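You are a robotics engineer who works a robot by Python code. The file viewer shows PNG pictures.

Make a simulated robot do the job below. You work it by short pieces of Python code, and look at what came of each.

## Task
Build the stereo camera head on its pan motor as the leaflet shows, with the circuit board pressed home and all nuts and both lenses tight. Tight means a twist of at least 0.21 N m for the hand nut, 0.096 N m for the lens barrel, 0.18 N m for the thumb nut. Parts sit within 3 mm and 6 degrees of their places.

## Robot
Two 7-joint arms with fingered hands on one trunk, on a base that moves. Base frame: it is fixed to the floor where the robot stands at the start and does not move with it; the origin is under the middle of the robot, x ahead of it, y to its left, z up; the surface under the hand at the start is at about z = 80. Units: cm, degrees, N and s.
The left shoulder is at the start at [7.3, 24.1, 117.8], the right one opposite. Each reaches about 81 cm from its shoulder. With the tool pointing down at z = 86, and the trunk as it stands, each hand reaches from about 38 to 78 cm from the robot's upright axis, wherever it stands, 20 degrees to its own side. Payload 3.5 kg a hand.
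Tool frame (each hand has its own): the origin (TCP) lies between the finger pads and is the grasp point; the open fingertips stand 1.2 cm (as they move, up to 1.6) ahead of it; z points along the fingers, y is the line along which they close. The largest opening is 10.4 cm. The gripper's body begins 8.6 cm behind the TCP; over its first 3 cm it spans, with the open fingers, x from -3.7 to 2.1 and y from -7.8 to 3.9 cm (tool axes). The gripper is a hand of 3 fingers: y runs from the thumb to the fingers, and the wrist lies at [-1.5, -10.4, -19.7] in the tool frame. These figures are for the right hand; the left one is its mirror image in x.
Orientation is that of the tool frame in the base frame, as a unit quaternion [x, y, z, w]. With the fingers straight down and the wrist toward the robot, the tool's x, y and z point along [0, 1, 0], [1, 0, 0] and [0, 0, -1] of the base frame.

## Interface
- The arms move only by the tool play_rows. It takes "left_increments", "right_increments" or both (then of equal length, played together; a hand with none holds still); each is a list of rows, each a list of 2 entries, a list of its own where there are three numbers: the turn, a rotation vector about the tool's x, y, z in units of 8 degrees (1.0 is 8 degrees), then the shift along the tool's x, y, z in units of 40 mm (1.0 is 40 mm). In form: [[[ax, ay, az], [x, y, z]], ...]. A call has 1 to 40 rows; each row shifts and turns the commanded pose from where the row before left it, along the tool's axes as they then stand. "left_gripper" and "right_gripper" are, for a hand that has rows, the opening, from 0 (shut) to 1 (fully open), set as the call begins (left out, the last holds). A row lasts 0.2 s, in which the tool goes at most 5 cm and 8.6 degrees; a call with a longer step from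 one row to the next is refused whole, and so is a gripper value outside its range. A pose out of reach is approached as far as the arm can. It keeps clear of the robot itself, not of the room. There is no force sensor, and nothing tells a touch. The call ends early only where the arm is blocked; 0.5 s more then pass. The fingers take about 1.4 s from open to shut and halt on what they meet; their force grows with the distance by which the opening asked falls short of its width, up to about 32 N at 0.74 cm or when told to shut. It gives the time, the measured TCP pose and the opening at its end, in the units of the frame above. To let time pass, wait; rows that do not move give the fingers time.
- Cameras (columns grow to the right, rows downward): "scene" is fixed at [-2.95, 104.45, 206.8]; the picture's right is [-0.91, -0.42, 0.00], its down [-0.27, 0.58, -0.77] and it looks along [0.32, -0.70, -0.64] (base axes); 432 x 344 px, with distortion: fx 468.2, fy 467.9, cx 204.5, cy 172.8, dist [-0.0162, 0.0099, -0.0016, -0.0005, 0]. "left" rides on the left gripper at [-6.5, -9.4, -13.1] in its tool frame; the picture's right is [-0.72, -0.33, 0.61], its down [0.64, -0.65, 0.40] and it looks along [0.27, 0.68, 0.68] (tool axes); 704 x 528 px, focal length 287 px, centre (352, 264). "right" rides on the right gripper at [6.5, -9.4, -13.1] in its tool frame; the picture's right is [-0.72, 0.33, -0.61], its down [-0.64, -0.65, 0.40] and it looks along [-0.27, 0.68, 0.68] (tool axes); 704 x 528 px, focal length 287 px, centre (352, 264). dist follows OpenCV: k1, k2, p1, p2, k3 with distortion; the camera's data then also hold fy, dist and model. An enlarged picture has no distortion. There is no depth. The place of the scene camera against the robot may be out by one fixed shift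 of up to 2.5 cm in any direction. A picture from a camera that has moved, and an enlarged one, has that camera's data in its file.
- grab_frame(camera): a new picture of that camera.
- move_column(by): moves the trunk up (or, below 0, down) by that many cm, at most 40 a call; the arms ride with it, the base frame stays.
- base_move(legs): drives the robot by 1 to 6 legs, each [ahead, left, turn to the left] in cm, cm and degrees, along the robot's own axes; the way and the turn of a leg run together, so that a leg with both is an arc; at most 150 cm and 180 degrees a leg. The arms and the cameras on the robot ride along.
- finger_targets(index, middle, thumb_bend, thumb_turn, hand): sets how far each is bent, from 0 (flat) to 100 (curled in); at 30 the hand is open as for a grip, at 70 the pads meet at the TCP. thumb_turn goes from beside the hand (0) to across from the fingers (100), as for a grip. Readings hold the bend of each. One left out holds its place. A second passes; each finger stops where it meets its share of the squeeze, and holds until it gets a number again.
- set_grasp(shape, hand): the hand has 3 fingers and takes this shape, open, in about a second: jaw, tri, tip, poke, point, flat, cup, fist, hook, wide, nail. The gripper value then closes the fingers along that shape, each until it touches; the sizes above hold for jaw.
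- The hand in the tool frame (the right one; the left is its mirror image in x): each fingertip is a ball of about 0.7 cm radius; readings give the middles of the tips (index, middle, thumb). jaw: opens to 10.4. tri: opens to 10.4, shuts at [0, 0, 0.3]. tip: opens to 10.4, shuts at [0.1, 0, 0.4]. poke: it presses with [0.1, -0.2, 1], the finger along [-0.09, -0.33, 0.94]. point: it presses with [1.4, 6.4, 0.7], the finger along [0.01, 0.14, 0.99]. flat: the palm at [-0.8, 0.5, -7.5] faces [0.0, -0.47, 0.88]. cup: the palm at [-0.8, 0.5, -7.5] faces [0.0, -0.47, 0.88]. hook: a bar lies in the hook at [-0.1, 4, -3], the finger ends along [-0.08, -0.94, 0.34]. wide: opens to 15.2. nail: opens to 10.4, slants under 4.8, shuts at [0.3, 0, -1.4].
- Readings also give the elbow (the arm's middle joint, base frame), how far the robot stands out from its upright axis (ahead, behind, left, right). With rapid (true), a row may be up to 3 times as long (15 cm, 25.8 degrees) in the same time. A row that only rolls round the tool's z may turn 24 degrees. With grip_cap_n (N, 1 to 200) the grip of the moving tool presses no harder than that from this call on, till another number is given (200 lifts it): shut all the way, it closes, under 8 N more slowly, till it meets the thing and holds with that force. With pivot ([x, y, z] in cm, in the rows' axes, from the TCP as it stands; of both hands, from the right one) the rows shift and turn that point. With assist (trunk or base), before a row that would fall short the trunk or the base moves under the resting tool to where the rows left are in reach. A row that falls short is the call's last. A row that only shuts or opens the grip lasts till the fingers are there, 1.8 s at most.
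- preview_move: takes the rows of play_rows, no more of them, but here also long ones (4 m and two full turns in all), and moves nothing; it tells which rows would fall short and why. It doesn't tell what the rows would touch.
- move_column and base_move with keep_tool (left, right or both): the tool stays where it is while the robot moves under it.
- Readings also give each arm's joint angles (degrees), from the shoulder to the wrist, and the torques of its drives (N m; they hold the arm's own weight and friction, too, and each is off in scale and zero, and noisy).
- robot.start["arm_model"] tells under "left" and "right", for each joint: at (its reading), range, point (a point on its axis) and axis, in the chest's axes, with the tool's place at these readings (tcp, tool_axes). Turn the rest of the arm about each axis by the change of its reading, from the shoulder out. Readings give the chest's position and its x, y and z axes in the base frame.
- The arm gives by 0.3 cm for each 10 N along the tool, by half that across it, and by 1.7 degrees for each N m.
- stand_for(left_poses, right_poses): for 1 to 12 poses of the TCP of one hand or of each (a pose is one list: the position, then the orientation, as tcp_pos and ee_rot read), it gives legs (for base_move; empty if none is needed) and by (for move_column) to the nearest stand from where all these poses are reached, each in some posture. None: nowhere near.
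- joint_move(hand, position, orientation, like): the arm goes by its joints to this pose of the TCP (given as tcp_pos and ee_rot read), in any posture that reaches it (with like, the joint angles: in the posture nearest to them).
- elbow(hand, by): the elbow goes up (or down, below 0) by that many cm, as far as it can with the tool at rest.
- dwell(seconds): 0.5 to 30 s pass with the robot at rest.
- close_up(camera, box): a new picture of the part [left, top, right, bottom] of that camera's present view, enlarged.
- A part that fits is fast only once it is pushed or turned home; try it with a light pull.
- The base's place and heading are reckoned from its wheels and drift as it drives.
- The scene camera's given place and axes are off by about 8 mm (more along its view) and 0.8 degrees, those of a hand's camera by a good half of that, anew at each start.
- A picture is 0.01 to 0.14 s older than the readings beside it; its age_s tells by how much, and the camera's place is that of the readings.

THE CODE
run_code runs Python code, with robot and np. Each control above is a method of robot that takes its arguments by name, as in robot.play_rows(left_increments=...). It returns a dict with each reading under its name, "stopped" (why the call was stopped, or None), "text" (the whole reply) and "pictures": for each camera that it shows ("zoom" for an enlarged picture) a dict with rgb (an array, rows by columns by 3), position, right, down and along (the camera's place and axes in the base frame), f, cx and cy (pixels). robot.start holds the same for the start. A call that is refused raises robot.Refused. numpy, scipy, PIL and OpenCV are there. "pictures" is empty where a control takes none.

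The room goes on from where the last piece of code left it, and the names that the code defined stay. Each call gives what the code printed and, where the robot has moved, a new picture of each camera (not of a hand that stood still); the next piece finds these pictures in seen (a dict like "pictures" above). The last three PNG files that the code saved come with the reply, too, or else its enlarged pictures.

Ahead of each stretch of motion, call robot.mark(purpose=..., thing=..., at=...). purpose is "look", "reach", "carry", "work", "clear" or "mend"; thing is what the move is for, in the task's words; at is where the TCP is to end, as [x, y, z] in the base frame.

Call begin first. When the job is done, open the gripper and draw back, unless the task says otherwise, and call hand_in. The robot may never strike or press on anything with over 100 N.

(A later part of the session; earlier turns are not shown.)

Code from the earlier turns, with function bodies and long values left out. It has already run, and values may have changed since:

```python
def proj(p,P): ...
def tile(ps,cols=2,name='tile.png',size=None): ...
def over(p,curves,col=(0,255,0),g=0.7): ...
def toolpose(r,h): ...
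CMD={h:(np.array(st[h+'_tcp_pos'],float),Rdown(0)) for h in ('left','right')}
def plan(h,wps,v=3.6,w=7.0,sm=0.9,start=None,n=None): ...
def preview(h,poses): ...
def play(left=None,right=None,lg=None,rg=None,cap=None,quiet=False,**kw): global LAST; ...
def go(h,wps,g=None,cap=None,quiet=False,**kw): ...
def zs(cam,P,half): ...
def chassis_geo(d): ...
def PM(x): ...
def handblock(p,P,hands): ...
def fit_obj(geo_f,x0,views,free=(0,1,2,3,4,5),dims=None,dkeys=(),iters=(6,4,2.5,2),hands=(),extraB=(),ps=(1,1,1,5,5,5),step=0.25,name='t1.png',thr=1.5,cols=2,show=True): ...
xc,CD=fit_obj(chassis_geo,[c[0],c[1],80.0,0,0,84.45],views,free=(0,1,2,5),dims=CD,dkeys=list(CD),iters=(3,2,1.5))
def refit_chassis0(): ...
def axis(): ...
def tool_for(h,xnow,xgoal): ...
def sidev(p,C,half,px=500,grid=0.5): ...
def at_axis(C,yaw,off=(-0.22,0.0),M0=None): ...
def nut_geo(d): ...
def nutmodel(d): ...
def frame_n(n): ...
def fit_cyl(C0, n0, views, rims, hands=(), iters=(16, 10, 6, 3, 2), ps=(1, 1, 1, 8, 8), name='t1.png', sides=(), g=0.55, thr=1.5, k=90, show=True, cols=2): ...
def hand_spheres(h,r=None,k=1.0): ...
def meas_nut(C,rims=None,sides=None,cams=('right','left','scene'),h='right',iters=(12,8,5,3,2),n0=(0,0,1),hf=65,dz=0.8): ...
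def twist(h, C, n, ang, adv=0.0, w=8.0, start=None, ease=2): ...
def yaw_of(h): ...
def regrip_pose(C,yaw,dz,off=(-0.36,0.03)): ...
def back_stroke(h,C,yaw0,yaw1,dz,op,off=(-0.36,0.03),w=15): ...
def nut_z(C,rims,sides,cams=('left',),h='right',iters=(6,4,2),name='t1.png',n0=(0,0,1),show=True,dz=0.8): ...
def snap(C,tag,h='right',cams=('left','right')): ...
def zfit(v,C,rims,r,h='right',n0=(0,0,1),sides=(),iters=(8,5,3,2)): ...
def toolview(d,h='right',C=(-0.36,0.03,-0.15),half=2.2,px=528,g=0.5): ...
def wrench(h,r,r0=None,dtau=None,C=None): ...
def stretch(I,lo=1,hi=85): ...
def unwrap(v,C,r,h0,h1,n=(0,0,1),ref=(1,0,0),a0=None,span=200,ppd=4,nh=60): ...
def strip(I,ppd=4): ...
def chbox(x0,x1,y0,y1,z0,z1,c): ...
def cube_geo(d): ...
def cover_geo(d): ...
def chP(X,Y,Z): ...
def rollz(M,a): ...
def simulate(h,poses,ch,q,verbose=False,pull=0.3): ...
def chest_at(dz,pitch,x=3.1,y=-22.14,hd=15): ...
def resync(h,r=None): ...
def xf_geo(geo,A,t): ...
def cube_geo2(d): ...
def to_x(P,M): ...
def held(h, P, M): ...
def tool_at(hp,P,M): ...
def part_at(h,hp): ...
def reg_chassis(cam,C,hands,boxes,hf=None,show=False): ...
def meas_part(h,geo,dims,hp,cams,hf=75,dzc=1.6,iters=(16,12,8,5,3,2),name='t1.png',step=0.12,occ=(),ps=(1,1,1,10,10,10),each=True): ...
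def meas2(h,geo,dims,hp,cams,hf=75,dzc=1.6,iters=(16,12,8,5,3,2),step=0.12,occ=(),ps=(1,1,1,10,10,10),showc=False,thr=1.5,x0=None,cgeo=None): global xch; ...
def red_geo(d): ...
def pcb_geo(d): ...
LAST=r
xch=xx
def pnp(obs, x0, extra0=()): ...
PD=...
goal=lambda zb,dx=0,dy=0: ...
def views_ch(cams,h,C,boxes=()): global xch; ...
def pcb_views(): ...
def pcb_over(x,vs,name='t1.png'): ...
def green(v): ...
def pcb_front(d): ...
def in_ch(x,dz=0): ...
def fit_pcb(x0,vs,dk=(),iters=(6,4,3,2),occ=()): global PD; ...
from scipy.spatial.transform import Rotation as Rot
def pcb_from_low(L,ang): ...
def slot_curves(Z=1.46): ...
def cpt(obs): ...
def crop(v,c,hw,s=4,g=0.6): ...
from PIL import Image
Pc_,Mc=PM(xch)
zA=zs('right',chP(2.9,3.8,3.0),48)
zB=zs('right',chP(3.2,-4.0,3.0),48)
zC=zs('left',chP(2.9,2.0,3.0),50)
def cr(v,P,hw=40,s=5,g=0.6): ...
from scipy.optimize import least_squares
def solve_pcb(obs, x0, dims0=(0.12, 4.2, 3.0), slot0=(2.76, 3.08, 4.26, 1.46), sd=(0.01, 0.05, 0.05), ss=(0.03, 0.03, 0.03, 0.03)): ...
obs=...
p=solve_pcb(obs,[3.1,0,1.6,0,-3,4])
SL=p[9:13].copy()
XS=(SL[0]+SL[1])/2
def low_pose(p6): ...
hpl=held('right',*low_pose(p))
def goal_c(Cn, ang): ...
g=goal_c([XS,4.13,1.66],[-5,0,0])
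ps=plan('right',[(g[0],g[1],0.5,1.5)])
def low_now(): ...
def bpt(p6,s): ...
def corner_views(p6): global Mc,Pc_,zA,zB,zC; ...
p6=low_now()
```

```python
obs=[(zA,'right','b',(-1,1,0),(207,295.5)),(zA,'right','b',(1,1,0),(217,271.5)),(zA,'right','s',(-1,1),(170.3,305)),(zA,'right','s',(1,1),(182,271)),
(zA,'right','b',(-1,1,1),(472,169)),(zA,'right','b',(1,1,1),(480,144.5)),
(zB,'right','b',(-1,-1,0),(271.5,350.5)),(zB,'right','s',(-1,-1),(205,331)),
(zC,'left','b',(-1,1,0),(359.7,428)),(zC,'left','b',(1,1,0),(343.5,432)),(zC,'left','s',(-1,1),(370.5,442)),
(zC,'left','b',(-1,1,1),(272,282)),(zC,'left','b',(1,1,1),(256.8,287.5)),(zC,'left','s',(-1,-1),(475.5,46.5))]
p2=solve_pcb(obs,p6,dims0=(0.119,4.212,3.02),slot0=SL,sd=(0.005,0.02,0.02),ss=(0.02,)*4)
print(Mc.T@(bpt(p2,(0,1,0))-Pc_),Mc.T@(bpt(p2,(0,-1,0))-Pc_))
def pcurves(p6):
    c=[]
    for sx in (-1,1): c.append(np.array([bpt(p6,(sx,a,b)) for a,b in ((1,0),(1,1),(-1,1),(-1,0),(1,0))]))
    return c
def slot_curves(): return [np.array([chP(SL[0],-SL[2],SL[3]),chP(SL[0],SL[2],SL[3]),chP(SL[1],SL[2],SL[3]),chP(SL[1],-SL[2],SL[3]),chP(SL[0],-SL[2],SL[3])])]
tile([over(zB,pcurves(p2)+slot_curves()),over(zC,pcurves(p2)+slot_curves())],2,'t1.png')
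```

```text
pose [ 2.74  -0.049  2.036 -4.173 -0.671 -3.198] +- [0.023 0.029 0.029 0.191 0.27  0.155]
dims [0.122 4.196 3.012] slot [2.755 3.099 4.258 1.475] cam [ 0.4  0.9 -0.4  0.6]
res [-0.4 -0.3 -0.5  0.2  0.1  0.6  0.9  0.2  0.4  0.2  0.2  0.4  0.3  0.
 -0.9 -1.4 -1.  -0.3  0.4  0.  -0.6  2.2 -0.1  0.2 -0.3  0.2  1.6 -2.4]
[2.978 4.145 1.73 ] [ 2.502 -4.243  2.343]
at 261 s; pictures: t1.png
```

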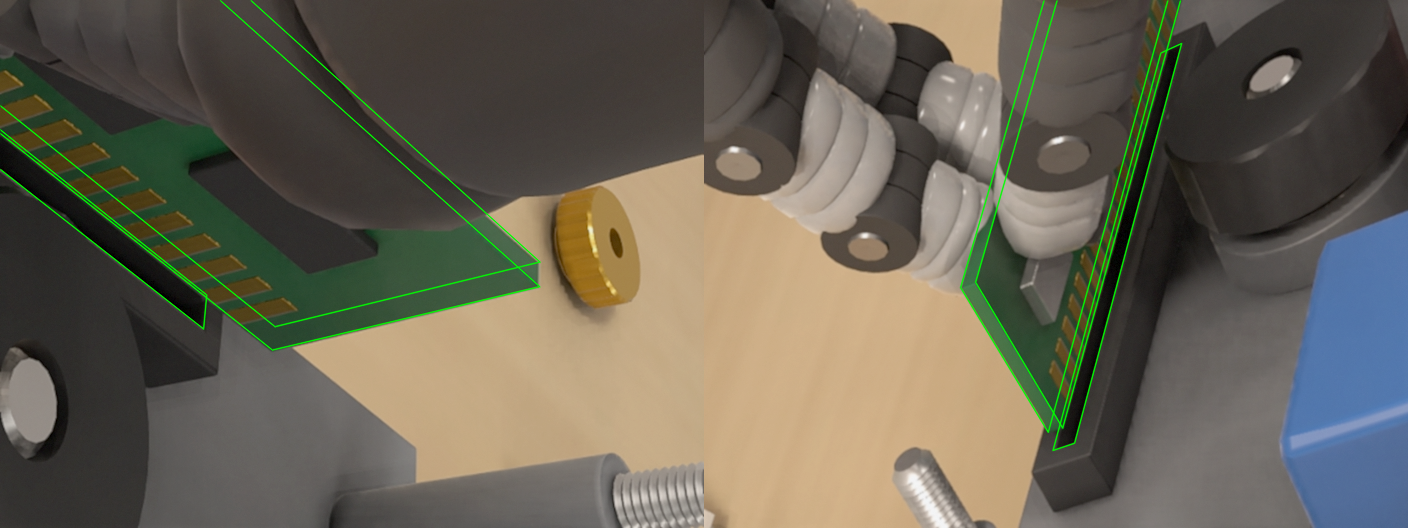

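```python
hpl=held('right',*low_pose(p2))
g=goal_c([XS,4.14,1.57],[-6.5,-0.5,-0.8])
robot.mark(purpose='carry',thing='circuit board',at=[float(v) for v in g[0]])
r=go('right',[(g[0],g[1],0.3,1.0)])
p6=low_now(); print(p6, LAST['right_fingertips'])
corner_views(p6)
```

```text
right t 262.6 P [52.04 -6.97 92.08] err [-0.09  0.06 -0.18] ang [-0.16  0.01  0.12] gap 0.0 q [92, -10, -99, 77, 45, -112, 103] stop None
[ 2.864 -0.044  2.047 -6.5   -0.5   -0.8  ] [[0.56, 0.49, 0.29], [-1.24, 0.46, 0.39], [-0.18, -0.51, 0.22]]
station 76 left 62
station 77 right 66
pose [48.88 -9.46 87.6  -0.11  0.04 -6.45] {}
A [((-1, 1, 0), [196.0, 296.0]), ((1, 1, 0), [205.0, 273.0]), ((-1, 1, 1), [464.0, 169.0]), ((1, 1, 1), [472.0, 146.0])]
B [((-1, -1, 0), [275.0, 308.0]), ((-1, -1, 1), [544.0, 244.0]), ((1, -1, 1), [544.0, 220.0])]
C [((-1, 1, 0), [366.0, 432.0]), ((1, 1, 0), [351.0, 437.0]), ((-1, 1, 1), [278.0, 294.0]), ((1, 1, 1), [263.0, 300.0])]
at 263 s; pictures: scene, right, t1.png
```

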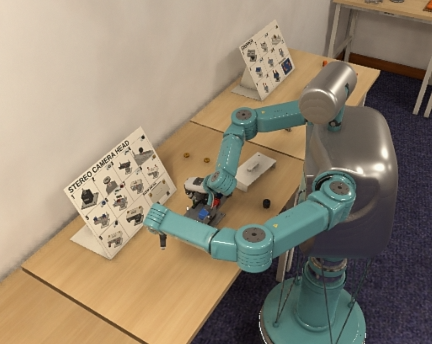

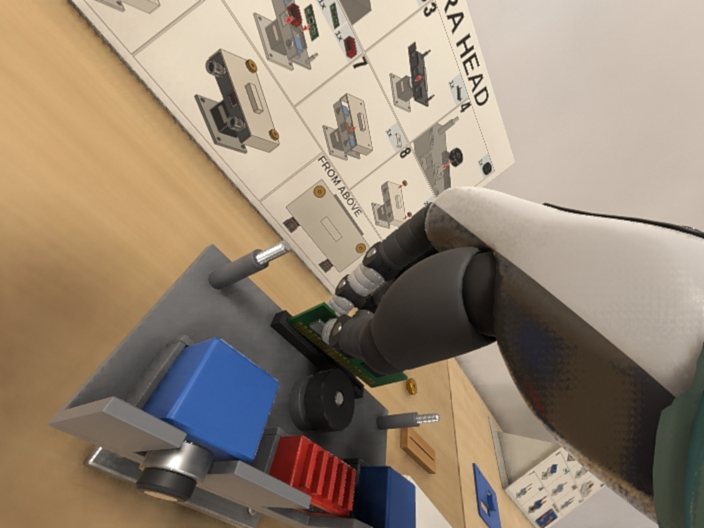

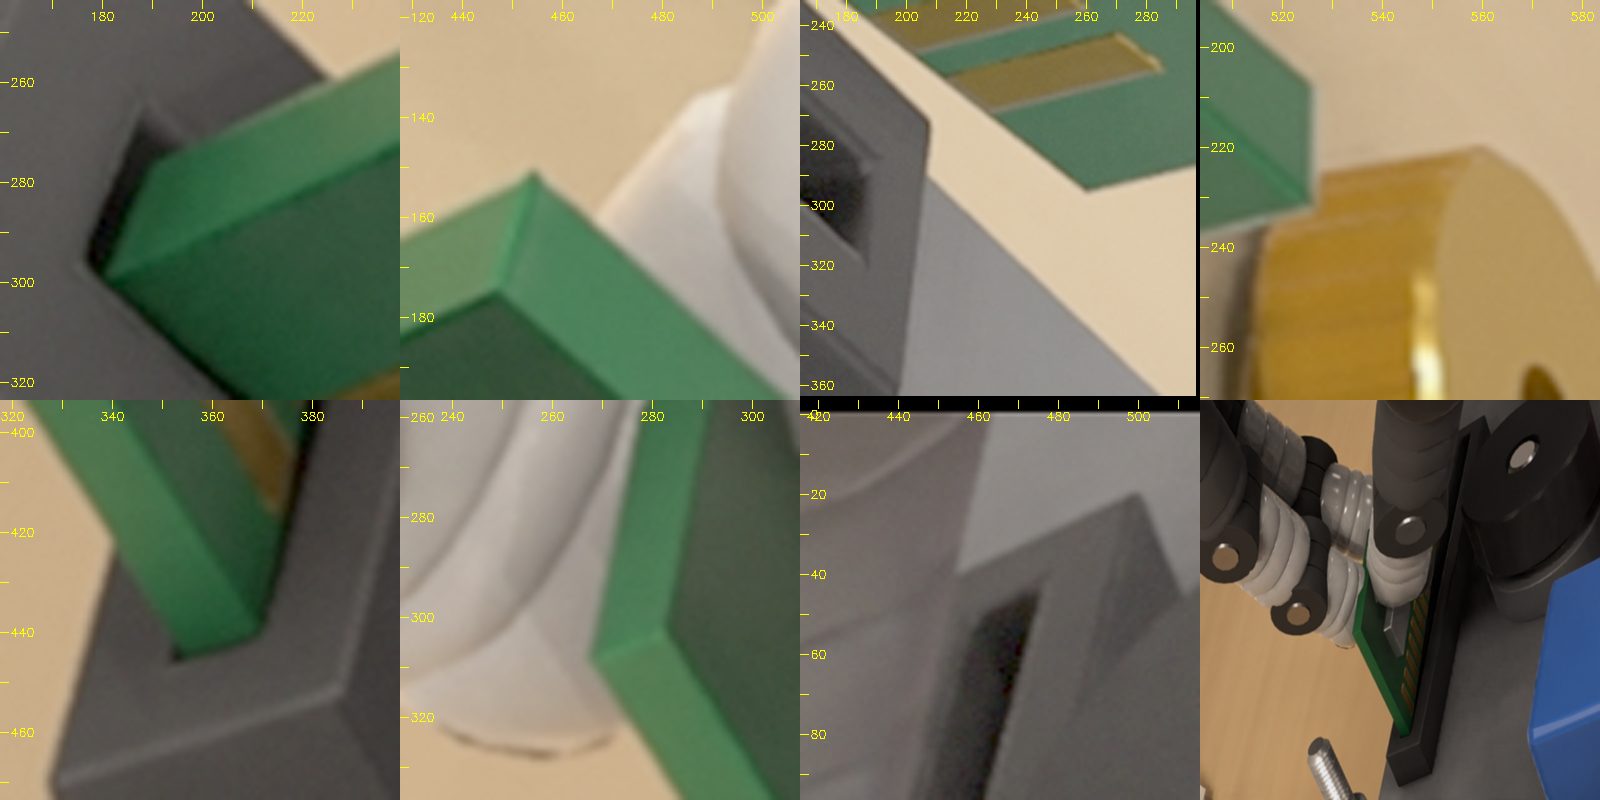

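```python
obs=[(zA,'right','b',(-1,1,0),(180.5,299.5)),(zA,'right','b',(1,1,0),(190,276.5)),(zA,'right','s',(-1,1),(176,296.5)),(zA,'right','s',(1,1),(188,264)),
(zA,'right','b',(-1,1,1),(447.5,174.5)),(zA,'right','b',(1,1,1),(454.3,150.8)),
(zB,'right','b',(-1,-1,0),(260.5,295)),(zB,'right','s',(-1,-1),(186,319)),(zB,'right','s',(1,-1),(191,284)),(zB,'right','b',(-1,-1,1),(526,231.5)),(zB,'right','b',(1,-1,1),(526,207)),
(zC,'left','s',(-1,1),(371,440.5)),
(zC,'left','b',(-1,1,1),(282.5,303)),(zC,'left','b',(1,1,1),(267.5,308.5)),(zC,'left','s',(-1,-1),(475,43.5))]
p3=solve_pcb(obs,p6,dims0=(0.119,4.205,3.02),slot0=SL,sd=(0.005,0.02,0.02),ss=(0.02,)*4)
print(Mc.T@(bpt(p3,(0,1,0))-Pc_),Mc.T@(bpt(p3,(0,-1,0))-Pc_))
```

```text
pose [ 2.924 -0.001  1.905 -6.35  -0.449  0.236] +- [0.026 0.03  0.03  0.149 0.209 0.133]
dims [0.119 4.205 3.013] slot [2.75  3.096 4.254 1.472] cam [ 0.1  0.5 -0.5  0.1]
res [ 0.   0.2 -0.1  0.1 -0.3  0.5  1.3 -0.4 -0.3  0.   0.2 -0.1 -0.1 -0.3
 -0.  -1.  -0.8  0.7 -0.   0.1  0.1  0.2 -1.1  1.3 -0.1 -0.3 -0.3  0.2
  1.6 -1.1]
[2.911 4.185 1.439] [ 2.938 -4.187  2.37 ]
at 263 s; pictures: none, as the robot has not moved
```

```python
hpl=held('right',*low_pose(p3))
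g1=goal_c([XS,4.18,1.17],[-5.5,-0.3,0.0]); g2=goal_c([XS,4.20,1.10],[0,0,0])
robot.mark(purpose='carry',thing='circuit board',at=[float(v) for v in g2[0]])
r=go('right',[(g1[0],g1[1],0.12,0.8),(g2[0],g2[1],0.12,0.8)])
p6=low_now(); print(p6, LAST['right_fingertips'], LAST['right_joint torques'])
corner_views(p6)
```

```text
right t 265.1 P [52.2  -7.33 91.79] err [0.07 0.04 0.05] ang [-0.46 -0.18  0.21] gap 0.0 q [90, -5, -97, 84, 43, -110, 108] stop None
[ 2.927 -0.012  1.1   -0.     0.    -0.   ] [[0.2, 0.55, 0.3], [-1.2, 0.31, 0.38], [-0.21, -0.64, 0.23]] [15.47, -0.45, 4.54, -0.09, -0.19, -0.31, 0.0]
station 78 left 61
station 79 right 70
pose [48.88 -9.45 87.6  -0.11  0.03 -6.52] {}
A [((-1, 1, 0), [198.0, 296.0]), ((1, 1, 0), [207.0, 273.0]), ((-1, 1, 1), [466.0, 171.0]), ((1, 1, 1), [473.0, 147.0])]
B [((-1, -1, 0), [278.0, 309.0]), ((-1, -1, 1), [544.0, 246.0]), ((1, -1, 1), [544.0, 222.0])]
C [((-1, 1, 0), [377.0, 461.0]), ((1, 1, 0), [363.0, 465.0]), ((-1, 1, 1), [294.0, 308.0]), ((1, 1, 1), [279.0, 313.0])]
at 265 s; pictures: scene, right, t1.png
```

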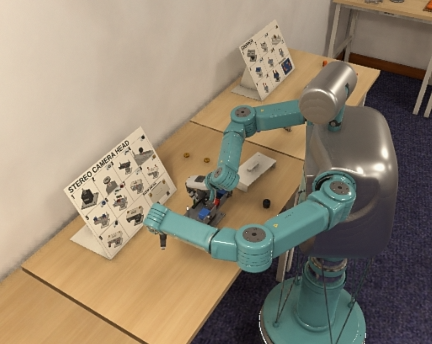

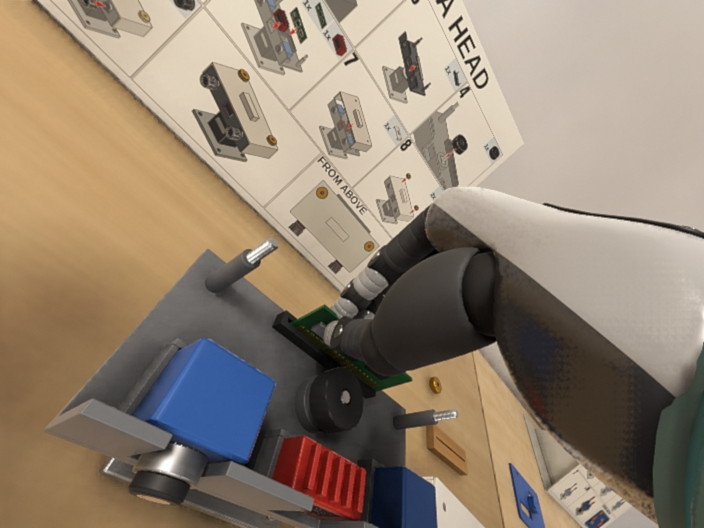

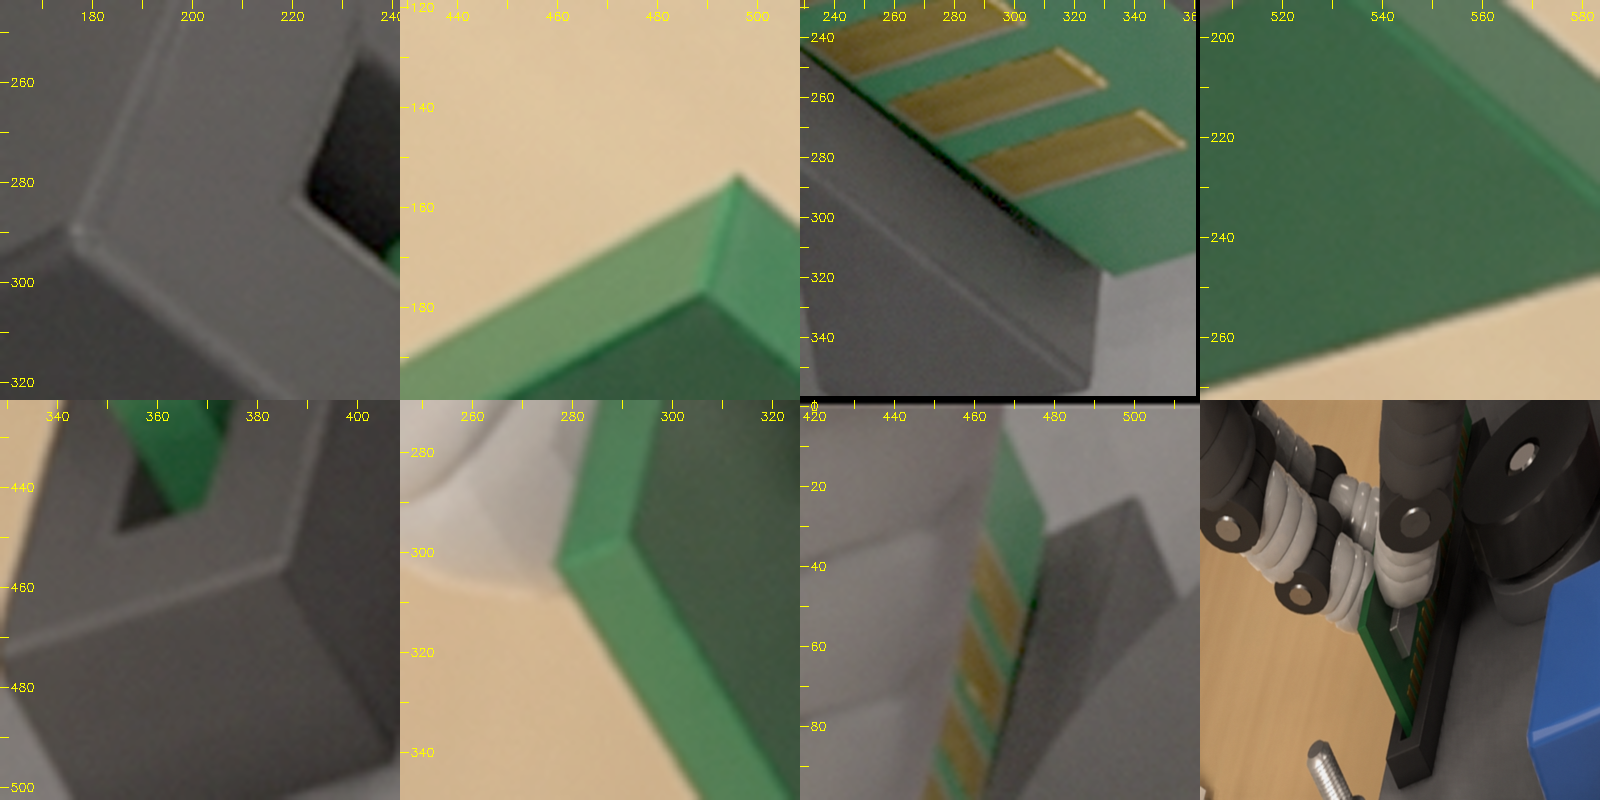

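```python
obs=[(zA,'right','s',(-1,1),(220,283)),
(zA,'right','b',(-1,1,1),(490,177)),(zA,'right','b',(1,1,1),(496.3,153.3)),
(zB,'right','b',(-1,-1,0),(333.5,319.5)),
(zC,'left','s',(-1,1),(370,444)),
(zC,'left','b',(-1,1,1),(291,296.5)),(zC,'left','b',(1,1,1),(276.3,302.5)),(zC,'left','b',(-1,-1,0),(478,28))]
p4=solve_pcb(obs,p6,dims0=(0.119,4.205,3.015),slot0=SL,sd=(0.005,0.01,0.01),ss=(0.02,)*4)
print(Mc.T@(bpt(p4,(0,1,0))-Pc_),Mc.T@(bpt(p4,(0,-1,0))-Pc_))
tile([over(zA,pcurves(p4)+slot_curves()),over(zB,pcurves(p4)+slot_curves())],2,'t1.png')
```

```text
pose [ 2.892 -0.336  1.356 -2.703  1.825 -0.248] +- [0.066 0.031 0.029 0.138 2.355 0.733]
dims [0.119 4.205 3.015] slot [2.75  3.103 4.258 1.475] cam [-0.8 -0.2 -0.  -0.3]
res [ 0.2 -0.  -0.2 -0.1  0.   0.2  0.1 -0.1  0.2  0.1 -0.2 -0.3 -0.2  0.1
  0.2  0.1]
[2.904 3.871 1.158] [ 2.88  -4.543  1.555]
at 265 s; pictures: t1.png
```

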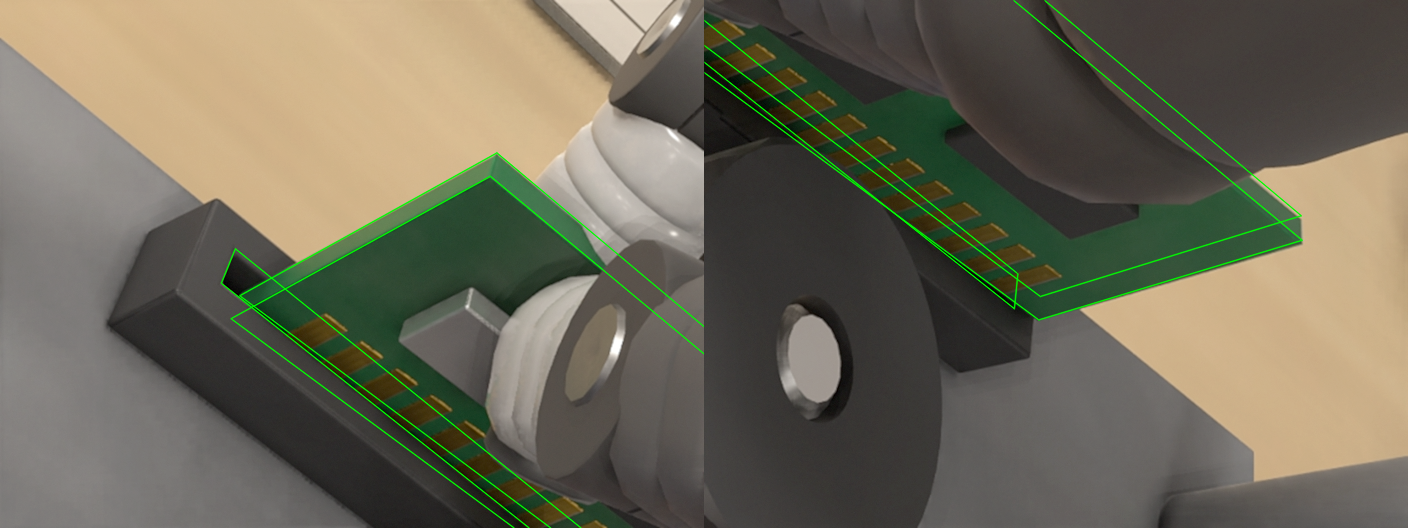

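```python
p4c=p4[:6].copy(); p4c[0]=XS; p4c[4]=0; p4c[5]=0
hpl=held('right',*low_pose(p4c))
g1=goal_c([XS,4.05,1.17],[-3.6,0,0.0]); g2=goal_c([XS,4.25,1.15],[-3.4,0,0])
robot.mark(purpose='carry',thing='circuit board',at=[float(v) for v in g2[0]])
r=go('right',[(g1[0],g1[1],0.1,0.8),(g2[0],g2[1],0.1,0.8)])
p6=low_now(); print(p6, LAST['right_fingertips'], LAST['right_joint torques'])
corner_views(p6)
```

```text
right t 266.6 P [52.19 -7.03 91.6 ] err [ 0.01 -0.07 -0.15] ang [-0.29  0.03  0.07] gap 0.0 q [90, -6, -97, 82, 43, -110, 107] stop None
[ 2.927  0.045  1.4   -3.4    0.     0.   ] [[0.2, 0.55, 0.3], [-1.28, 0.42, 0.37], [-0.21, -0.64, 0.23]] [16.7, -0.98, 5.17, 0.6, -0.5, -0.14, 0.13]
station 80 left 60
station 81 right 69
pose [48.88 -9.46 87.59 -0.12  0.06 -6.47] {}
A [((-1, 1, 0), [197.0, 302.0]), ((1, 1, 0), [206.0, 279.0]), ((-1, 1, 1), [452.0, 168.0]), ((1, 1, 1), [459.0, 144.0])]
B [((-1, -1, 0), [274.0, 307.0]), ((-1, -1, 1), [537.0, 237.0]), ((1, -1, 1), [537.0, 212.0])]
C [((-1, 1, 0), [376.0, 460.0]), ((1, 1, 0), [362.0, 465.0]), ((-1, 1, 1), [290.0, 316.0]), ((1, 1, 1), [275.0, 322.0])]
at 267 s; pictures: scene, right, t1.png
```

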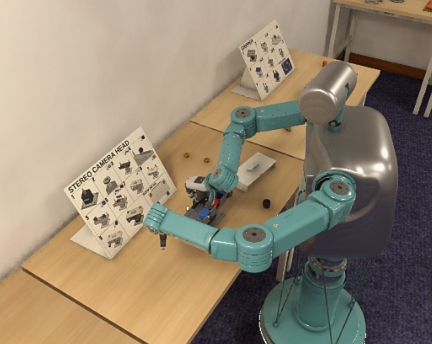

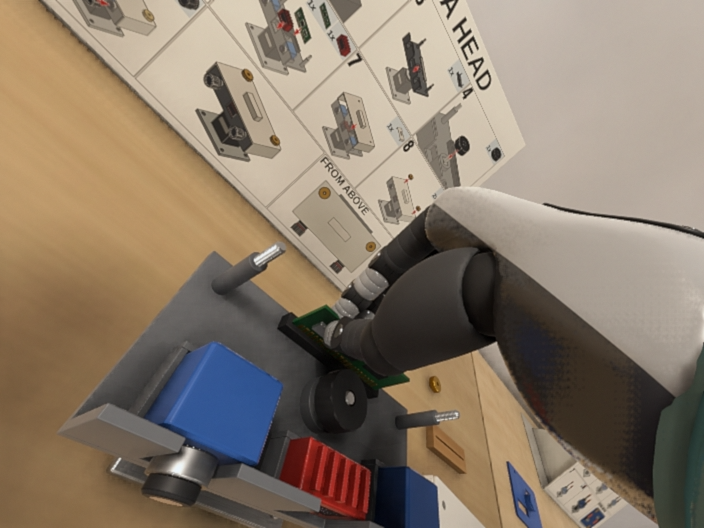

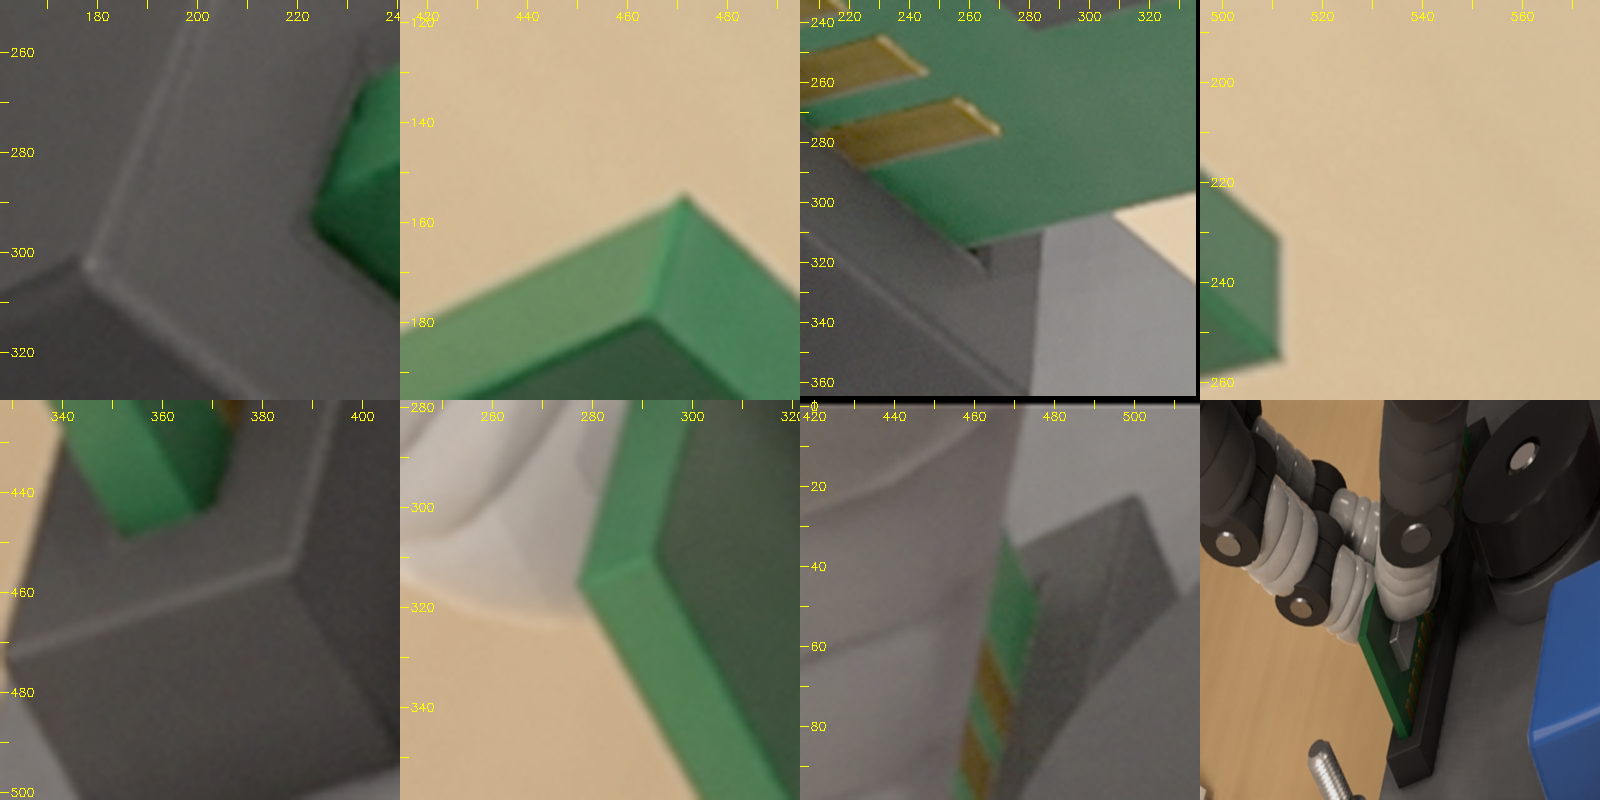

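```python
obs=[(zA,'right','s',(-1,1),(221.5,294.5)),
(zA,'right','b',(-1,1,1),(464.5,178.5)),(zA,'right','b',(1,1,1),(471.3,154.3)),
(zB,'right','b',(-1,-1,1),(512,255.3)),(zB,'right','b',(1,-1,1),(511.3,231)),(zB,'right','s',(-1,-1),(266,326)),(zB,'right','b',(-1,-1,0.03),(257.5,316)),
(zC,'left','s',(-1,1),(370.5,444)),
(zC,'left','b',(-1,1,1),(292,309)),(zC,'left','b',(1,1,1),(277,315))]
p5=solve_pcb(obs,p6,dims0=(0.119,4.205,3.015),slot0=SL,sd=(0.005,0.01,0.01),ss=(0.02,)*4)
print(Mc.T@(bpt(p5,(0,1,0))-Pc_),Mc.T@(bpt(p5,(0,-1,0))-Pc_))
Pt,Mt=toolpose(LAST,'right')
for t in LAST['right_fingertips']:
    W=Pt+Mt@np.array(t); print(np.round(Mc.T@(W-Pc_),2))
print(Mc.T@Mt)
zz=zs('right',chP(2.9,0,3),120)
tile([over(zz,pcurves(p5)+slot_curves()),zs('left',chP(2.9,0,3),70)],2,'t1.png')
```

```text
pose [ 2.931  0.04   1.251 -1.146 -0.06  -0.281] +- [0.028 0.028 0.027 0.134 0.261 0.139]
dims [0.119 4.206 3.   ] slot [2.757 3.103 4.279 1.483] cam [ 0.3  2.7  0.9 -0.8]
res [-1.2  1.4 -0.2  0.1  0.2  0.5  0.6  0.1  1.4 -0.2  1.1 -2.1 -1.9 -0.1
  0.6 -0.5 -0.4  0.4 -0.4  0.2]
[2.952 4.252 1.167] [ 2.91  -4.171  1.335]
[3.62 2.88 3.78]
[3.36 1.42 3.95]
[2.4  2.57 3.72]
[[ 0.099  0.982  0.158]
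 [ 0.98  -0.069 -0.187]
 [-0.172  0.173 -0.97 ]]
at 267 s; pictures: t1.png
```

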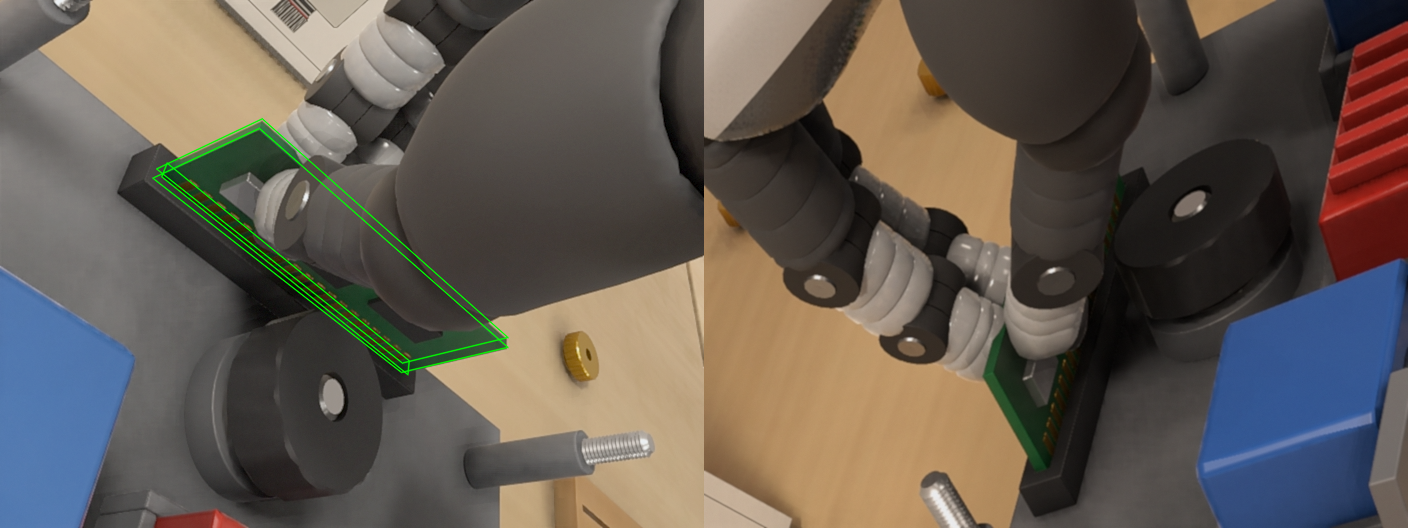

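```python
p5c=p5[:6].copy(); p5c[0]=XS; p5c[4]=0; p5c[5]=0
hpl=held('right',*low_pose(p5c))
g1=goal_c([XS,4.22,1.12],[1.0,0,0.0]); g2=goal_c([XS,4.22,0.75],[2.0,0,0])
robot.mark(purpose='work',thing='circuit board',at=[float(v) for v in g2[0]])
r=go('right',[(g1[0],g1[1],0.1,0.8),(g2[0],g2[1],0.1,0.8)])
p6=low_now(); print(p6, LAST['right_fingertips'], LAST['right_joint torques'])
p6[2]=1.0; p6[3]=0
corner_views(p6)
```

```text
right t 268.6 P [52.19 -7.18 91.12] err [ 0.04 -0.03 -0.13] ang [-0.31 -0.16  0.36] gap 0.0 q [90, -4, -97, 85, 41, -109, 110] stop None
[ 2.927  0.011  0.603  2.     0.    -0.   ] [[0.2, 0.55, 0.3], [-1.14, 0.55, 0.27], [-0.21, -0.64, 0.23]] [17.08, -1.17, 4.96, 0.22, -0.51, -0.21, -0.01]
station 82 left 61
station 83 right 69
pose [48.88 -9.46 87.59 -0.12  0.04 -6.5 ] {}
A [((-1, 1, 0), [197.0, 300.0]), ((1, 1, 0), [206.0, 276.0]), ((-1, 1, 1), [458.0, 165.0]), ((1, 1, 1), [465.0, 141.0])]
B [((-1, -1, 0), [277.0, 311.0]), ((-1, -1, 1), [544.0, 241.0]), ((1, -1, 1), [543.0, 216.0])]
C [((-1, 1, 0), [380.0, 466.0]), ((1, 1, 0), [366.0, 470.0]), ((-1, 1, 1), [297.0, 313.0]), ((1, 1, 1), [282.0, 319.0])]
at 269 s; pictures: scene, right, t1.png
```

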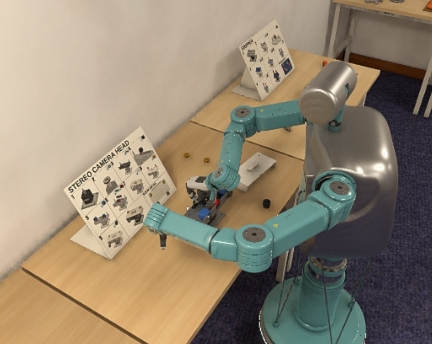

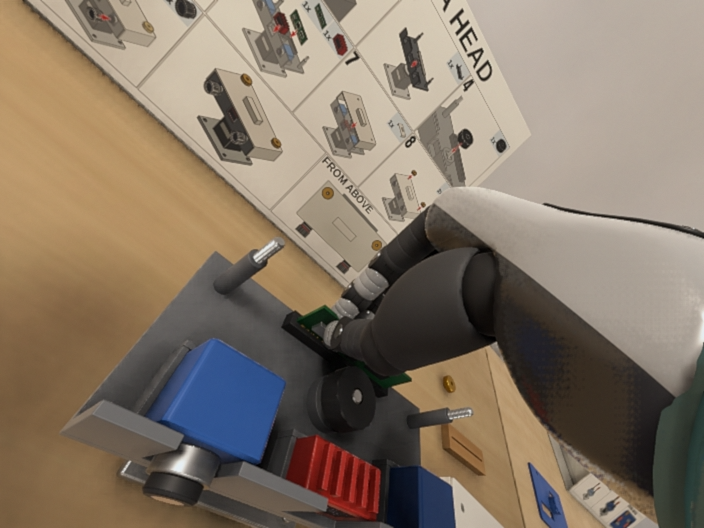

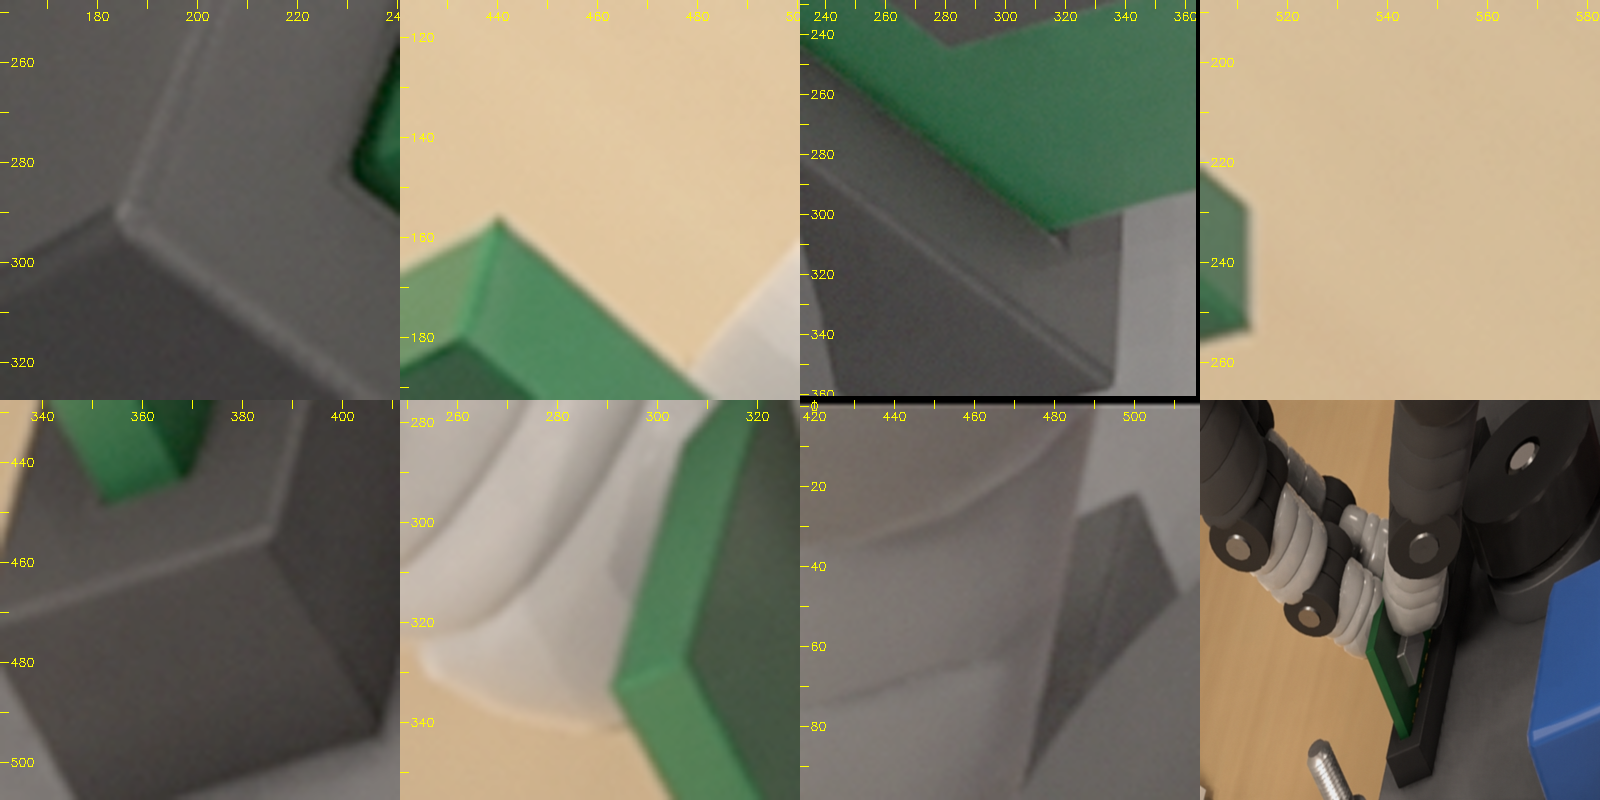

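```python
obs=[(zA,'right','s',(-1,1),(229.5,283.5)),
(zA,'right','b',(-1,1,1),(433,180)),(zA,'right','b',(1,1,1),(440.3,155.7)),
(zB,'right','b',(-1,-1,1),(512.7,253.3)),(zB,'right','b',(1,-1,1),(512.3,229)),(zB,'right','s',(-1,-1),(321.5,313)),
(zC,'left','s',(-1,1),(370,443.5)),
(zC,'left','b',(-1,1,1),(305.5,327.5)),(zC,'left','b',(1,1,1),(290.8,333))]
p7=solve_pcb(obs,p6,dims0=(0.119,4.205,3.015),slot0=SL,sd=(0.005,0.01,0.01),ss=(0.02,)*4)
print(Mc.T@(bpt(p7,(0,1,0))-Pc_),Mc.T@(bpt(p7,(0,-1,0))-Pc_))
```

```text
pose [ 2.896  0.05   0.716  0.432  0.118 -0.179] +- [0.124 0.027 0.027 0.148 2.313 0.145]
dims [0.119 4.205 3.015] slot [2.748 3.103 4.272 1.484] cam [ 0.8  1.6 -0.1 -0.1]
res [-0.2  0.6 -0.1 -0.1 -0.1  0.3 -0.1  0.2  0.1 -0.2  0.3 -0.9  0.4  0.3
 -0.1 -0.3 -0.3  0. ]
[2.909 4.262 0.747] [ 2.883 -4.162  0.684]
at 269 s; pictures: none, as the robot has not moved
```

```python
P,M=CMD['right']; g2=(P+np.array([0,0,-0.7]),M)
robot.mark(purpose='work',thing='circuit board',at=[float(v) for v in g2[0]])
r=go('right',[(g2[0],g2[1],0.14,0.8)])
print(LAST['right_fingertips'], LAST['right_joint torques'])
p6=np.array([XS,0.02,0.5,0,0,0])
corner_views(p6)
```

```text
right t 270.3 P [52.27 -7.13 91.12] err [0.12 0.02 0.57] ang [-0.11 -0.38 -0.26] gap 0.01 q [89, -4, -97, 85, 41, -109, 110] stop None
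[[0.2, 0.55, 0.3], [-1.14, 0.55, 0.27], [-0.18, -0.71, 0.12]] [9.47, 0.09, 2.83, -0.05, 0.56, 1.28, 0.11]
station 84 left 58
station 85 right 70
pose [48.87 -9.44 87.62 -0.13  0.05 -6.51] {}
A [((-1, 1, 0), [199.0, 307.0]), ((1, 1, 0), [208.0, 283.0]), ((-1, 1, 1), [452.0, 173.0]), ((1, 1, 1), [459.0, 149.0])]
B [((-1, -1, 0), [275.0, 310.0]), ((-1, -1, 1), [535.0, 238.0]), ((1, -1, 1), [535.0, 213.0])]
C [((-1, 1, 0), [392.0, 493.0]), ((1, 1, 0), [378.0, 497.0]), ((-1, 1, 1), [311.0, 344.0]), ((1, 1, 1), [297.0, 350.0])]
at 270 s; pictures: scene, t1.png
```

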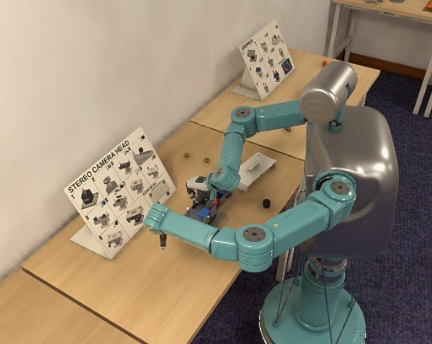

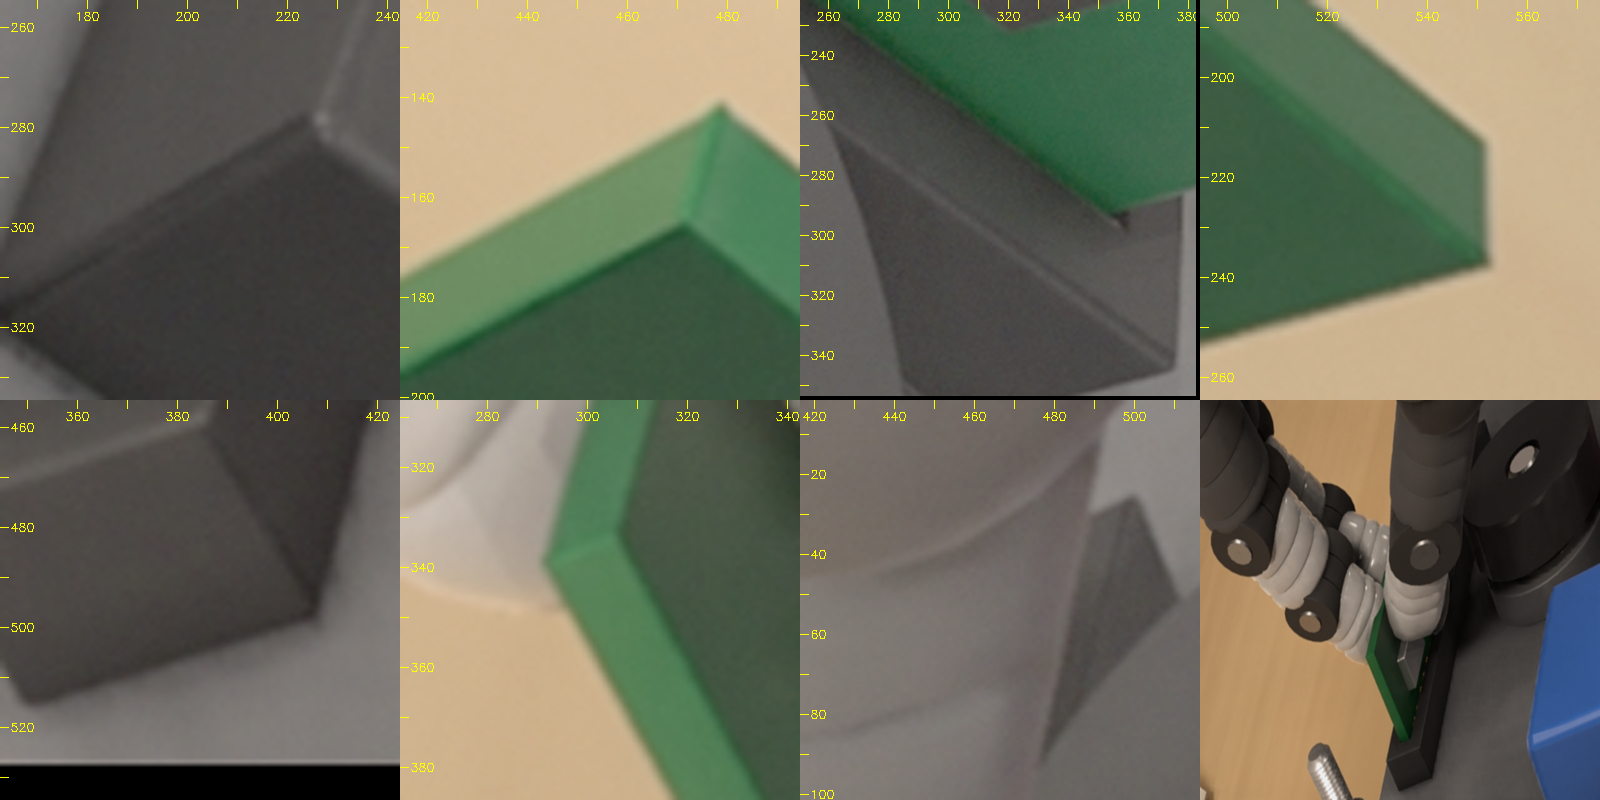

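```python
a=robot.close_up(camera='right',box=[290,60,410,180])['pictures']['zoom']
b=robot.close_up(camera='right',box=[215,0,335,90])['pictures']['zoom']
Image.fromarray(np.hstack([np.rot90(a['rgb'],1)[:, :528] if False else a['rgb'][:528],np.pad(b['rgb'],((0,max(0,a['rgb'][:528].shape[0]-b['rgb'].shape[0])),(0,0),(0,0)))[:a['rgb'][:528].shape[0]]])).save('t1.png')
print(CD)
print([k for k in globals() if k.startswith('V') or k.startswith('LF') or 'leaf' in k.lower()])
```

```text
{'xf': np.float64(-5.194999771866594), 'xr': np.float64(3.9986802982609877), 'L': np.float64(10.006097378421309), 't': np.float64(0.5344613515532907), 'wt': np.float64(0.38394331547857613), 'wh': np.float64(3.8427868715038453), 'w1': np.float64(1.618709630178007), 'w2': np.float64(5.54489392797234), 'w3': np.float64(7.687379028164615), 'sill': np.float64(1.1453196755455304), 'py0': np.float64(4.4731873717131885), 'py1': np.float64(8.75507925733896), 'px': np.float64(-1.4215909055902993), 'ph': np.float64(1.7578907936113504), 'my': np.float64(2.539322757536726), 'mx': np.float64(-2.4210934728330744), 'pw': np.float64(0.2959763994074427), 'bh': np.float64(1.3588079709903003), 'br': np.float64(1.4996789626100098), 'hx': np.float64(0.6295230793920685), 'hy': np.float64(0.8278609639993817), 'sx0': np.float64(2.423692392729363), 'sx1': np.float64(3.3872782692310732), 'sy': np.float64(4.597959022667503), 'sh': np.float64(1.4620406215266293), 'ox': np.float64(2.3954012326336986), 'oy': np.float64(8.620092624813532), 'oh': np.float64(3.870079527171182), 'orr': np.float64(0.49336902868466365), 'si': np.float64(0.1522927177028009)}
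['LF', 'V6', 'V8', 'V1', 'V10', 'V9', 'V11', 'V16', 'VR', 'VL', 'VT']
at 270 s; pictures: t1.png
```

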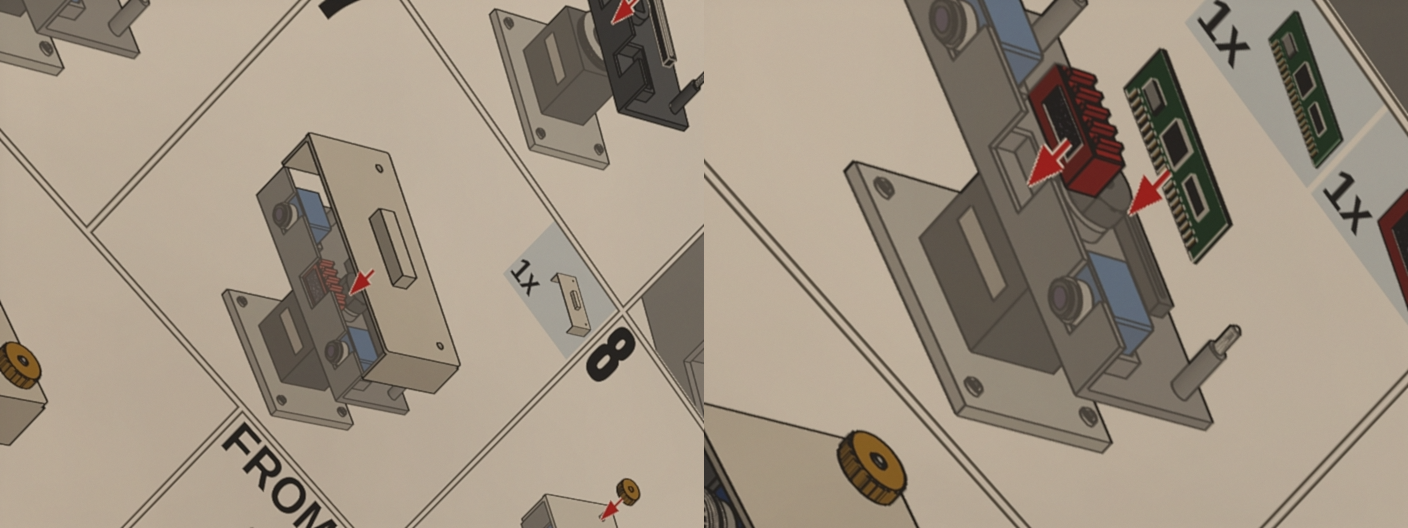

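```python
P,M=CMD['right']; g2=(P+np.array([0,0,-0.7]),M)
robot.mark(purpose='work',thing='circuit board',at=[float(v) for v in g2[0]])
r=go('right',[(g2[0],g2[1],0.14,0.8)],g=0.0,cap=24)
print(LAST['right_fingertips'], LAST['right_joint torques'])
p6=np.array([XS,0.02,0.65,0,0,0])
corner_views(p6)
```

```text
right t 272.0 P [52.25 -7.17 91.07] err [ 0.1  -0.02  1.22] ang [-0.06 -0.81 -0.48] gap 0.0 q [90, -4, -98, 85, 42, -109, 111] stop None
[[0.9, 0.38, 0.28], [-1.08, 0.4, 0.33], [-0.19, -0.67, 0.22]] [3.13, -0.41, 0.92, -1.04, 1.03, 3.42, 0.1]
station 86 left 58
station 87 right 66
pose [48.88 -9.45 87.61 -0.17  0.1  -6.43] {}
A [((-1, 1, 0), [200.0, 303.0]), ((1, 1, 0), [209.0, 279.0]), ((-1, 1, 1), [456.0, 164.0]), ((1, 1, 1), [463.0, 140.0])]
B [((-1, -1, 0), [280.0, 314.0]), ((-1, -1, 1), [542.0, 239.0]), ((1, -1, 1), [542.0, 214.0])]
C [((-1, 1, 0), [386.0, 485.0]), ((1, 1, 0), [371.0, 489.0]), ((-1, 1, 1), [304.0, 336.0]), ((1, 1, 1), [289.0, 342.0])]
at 272 s; pictures: scene, t1.png
```

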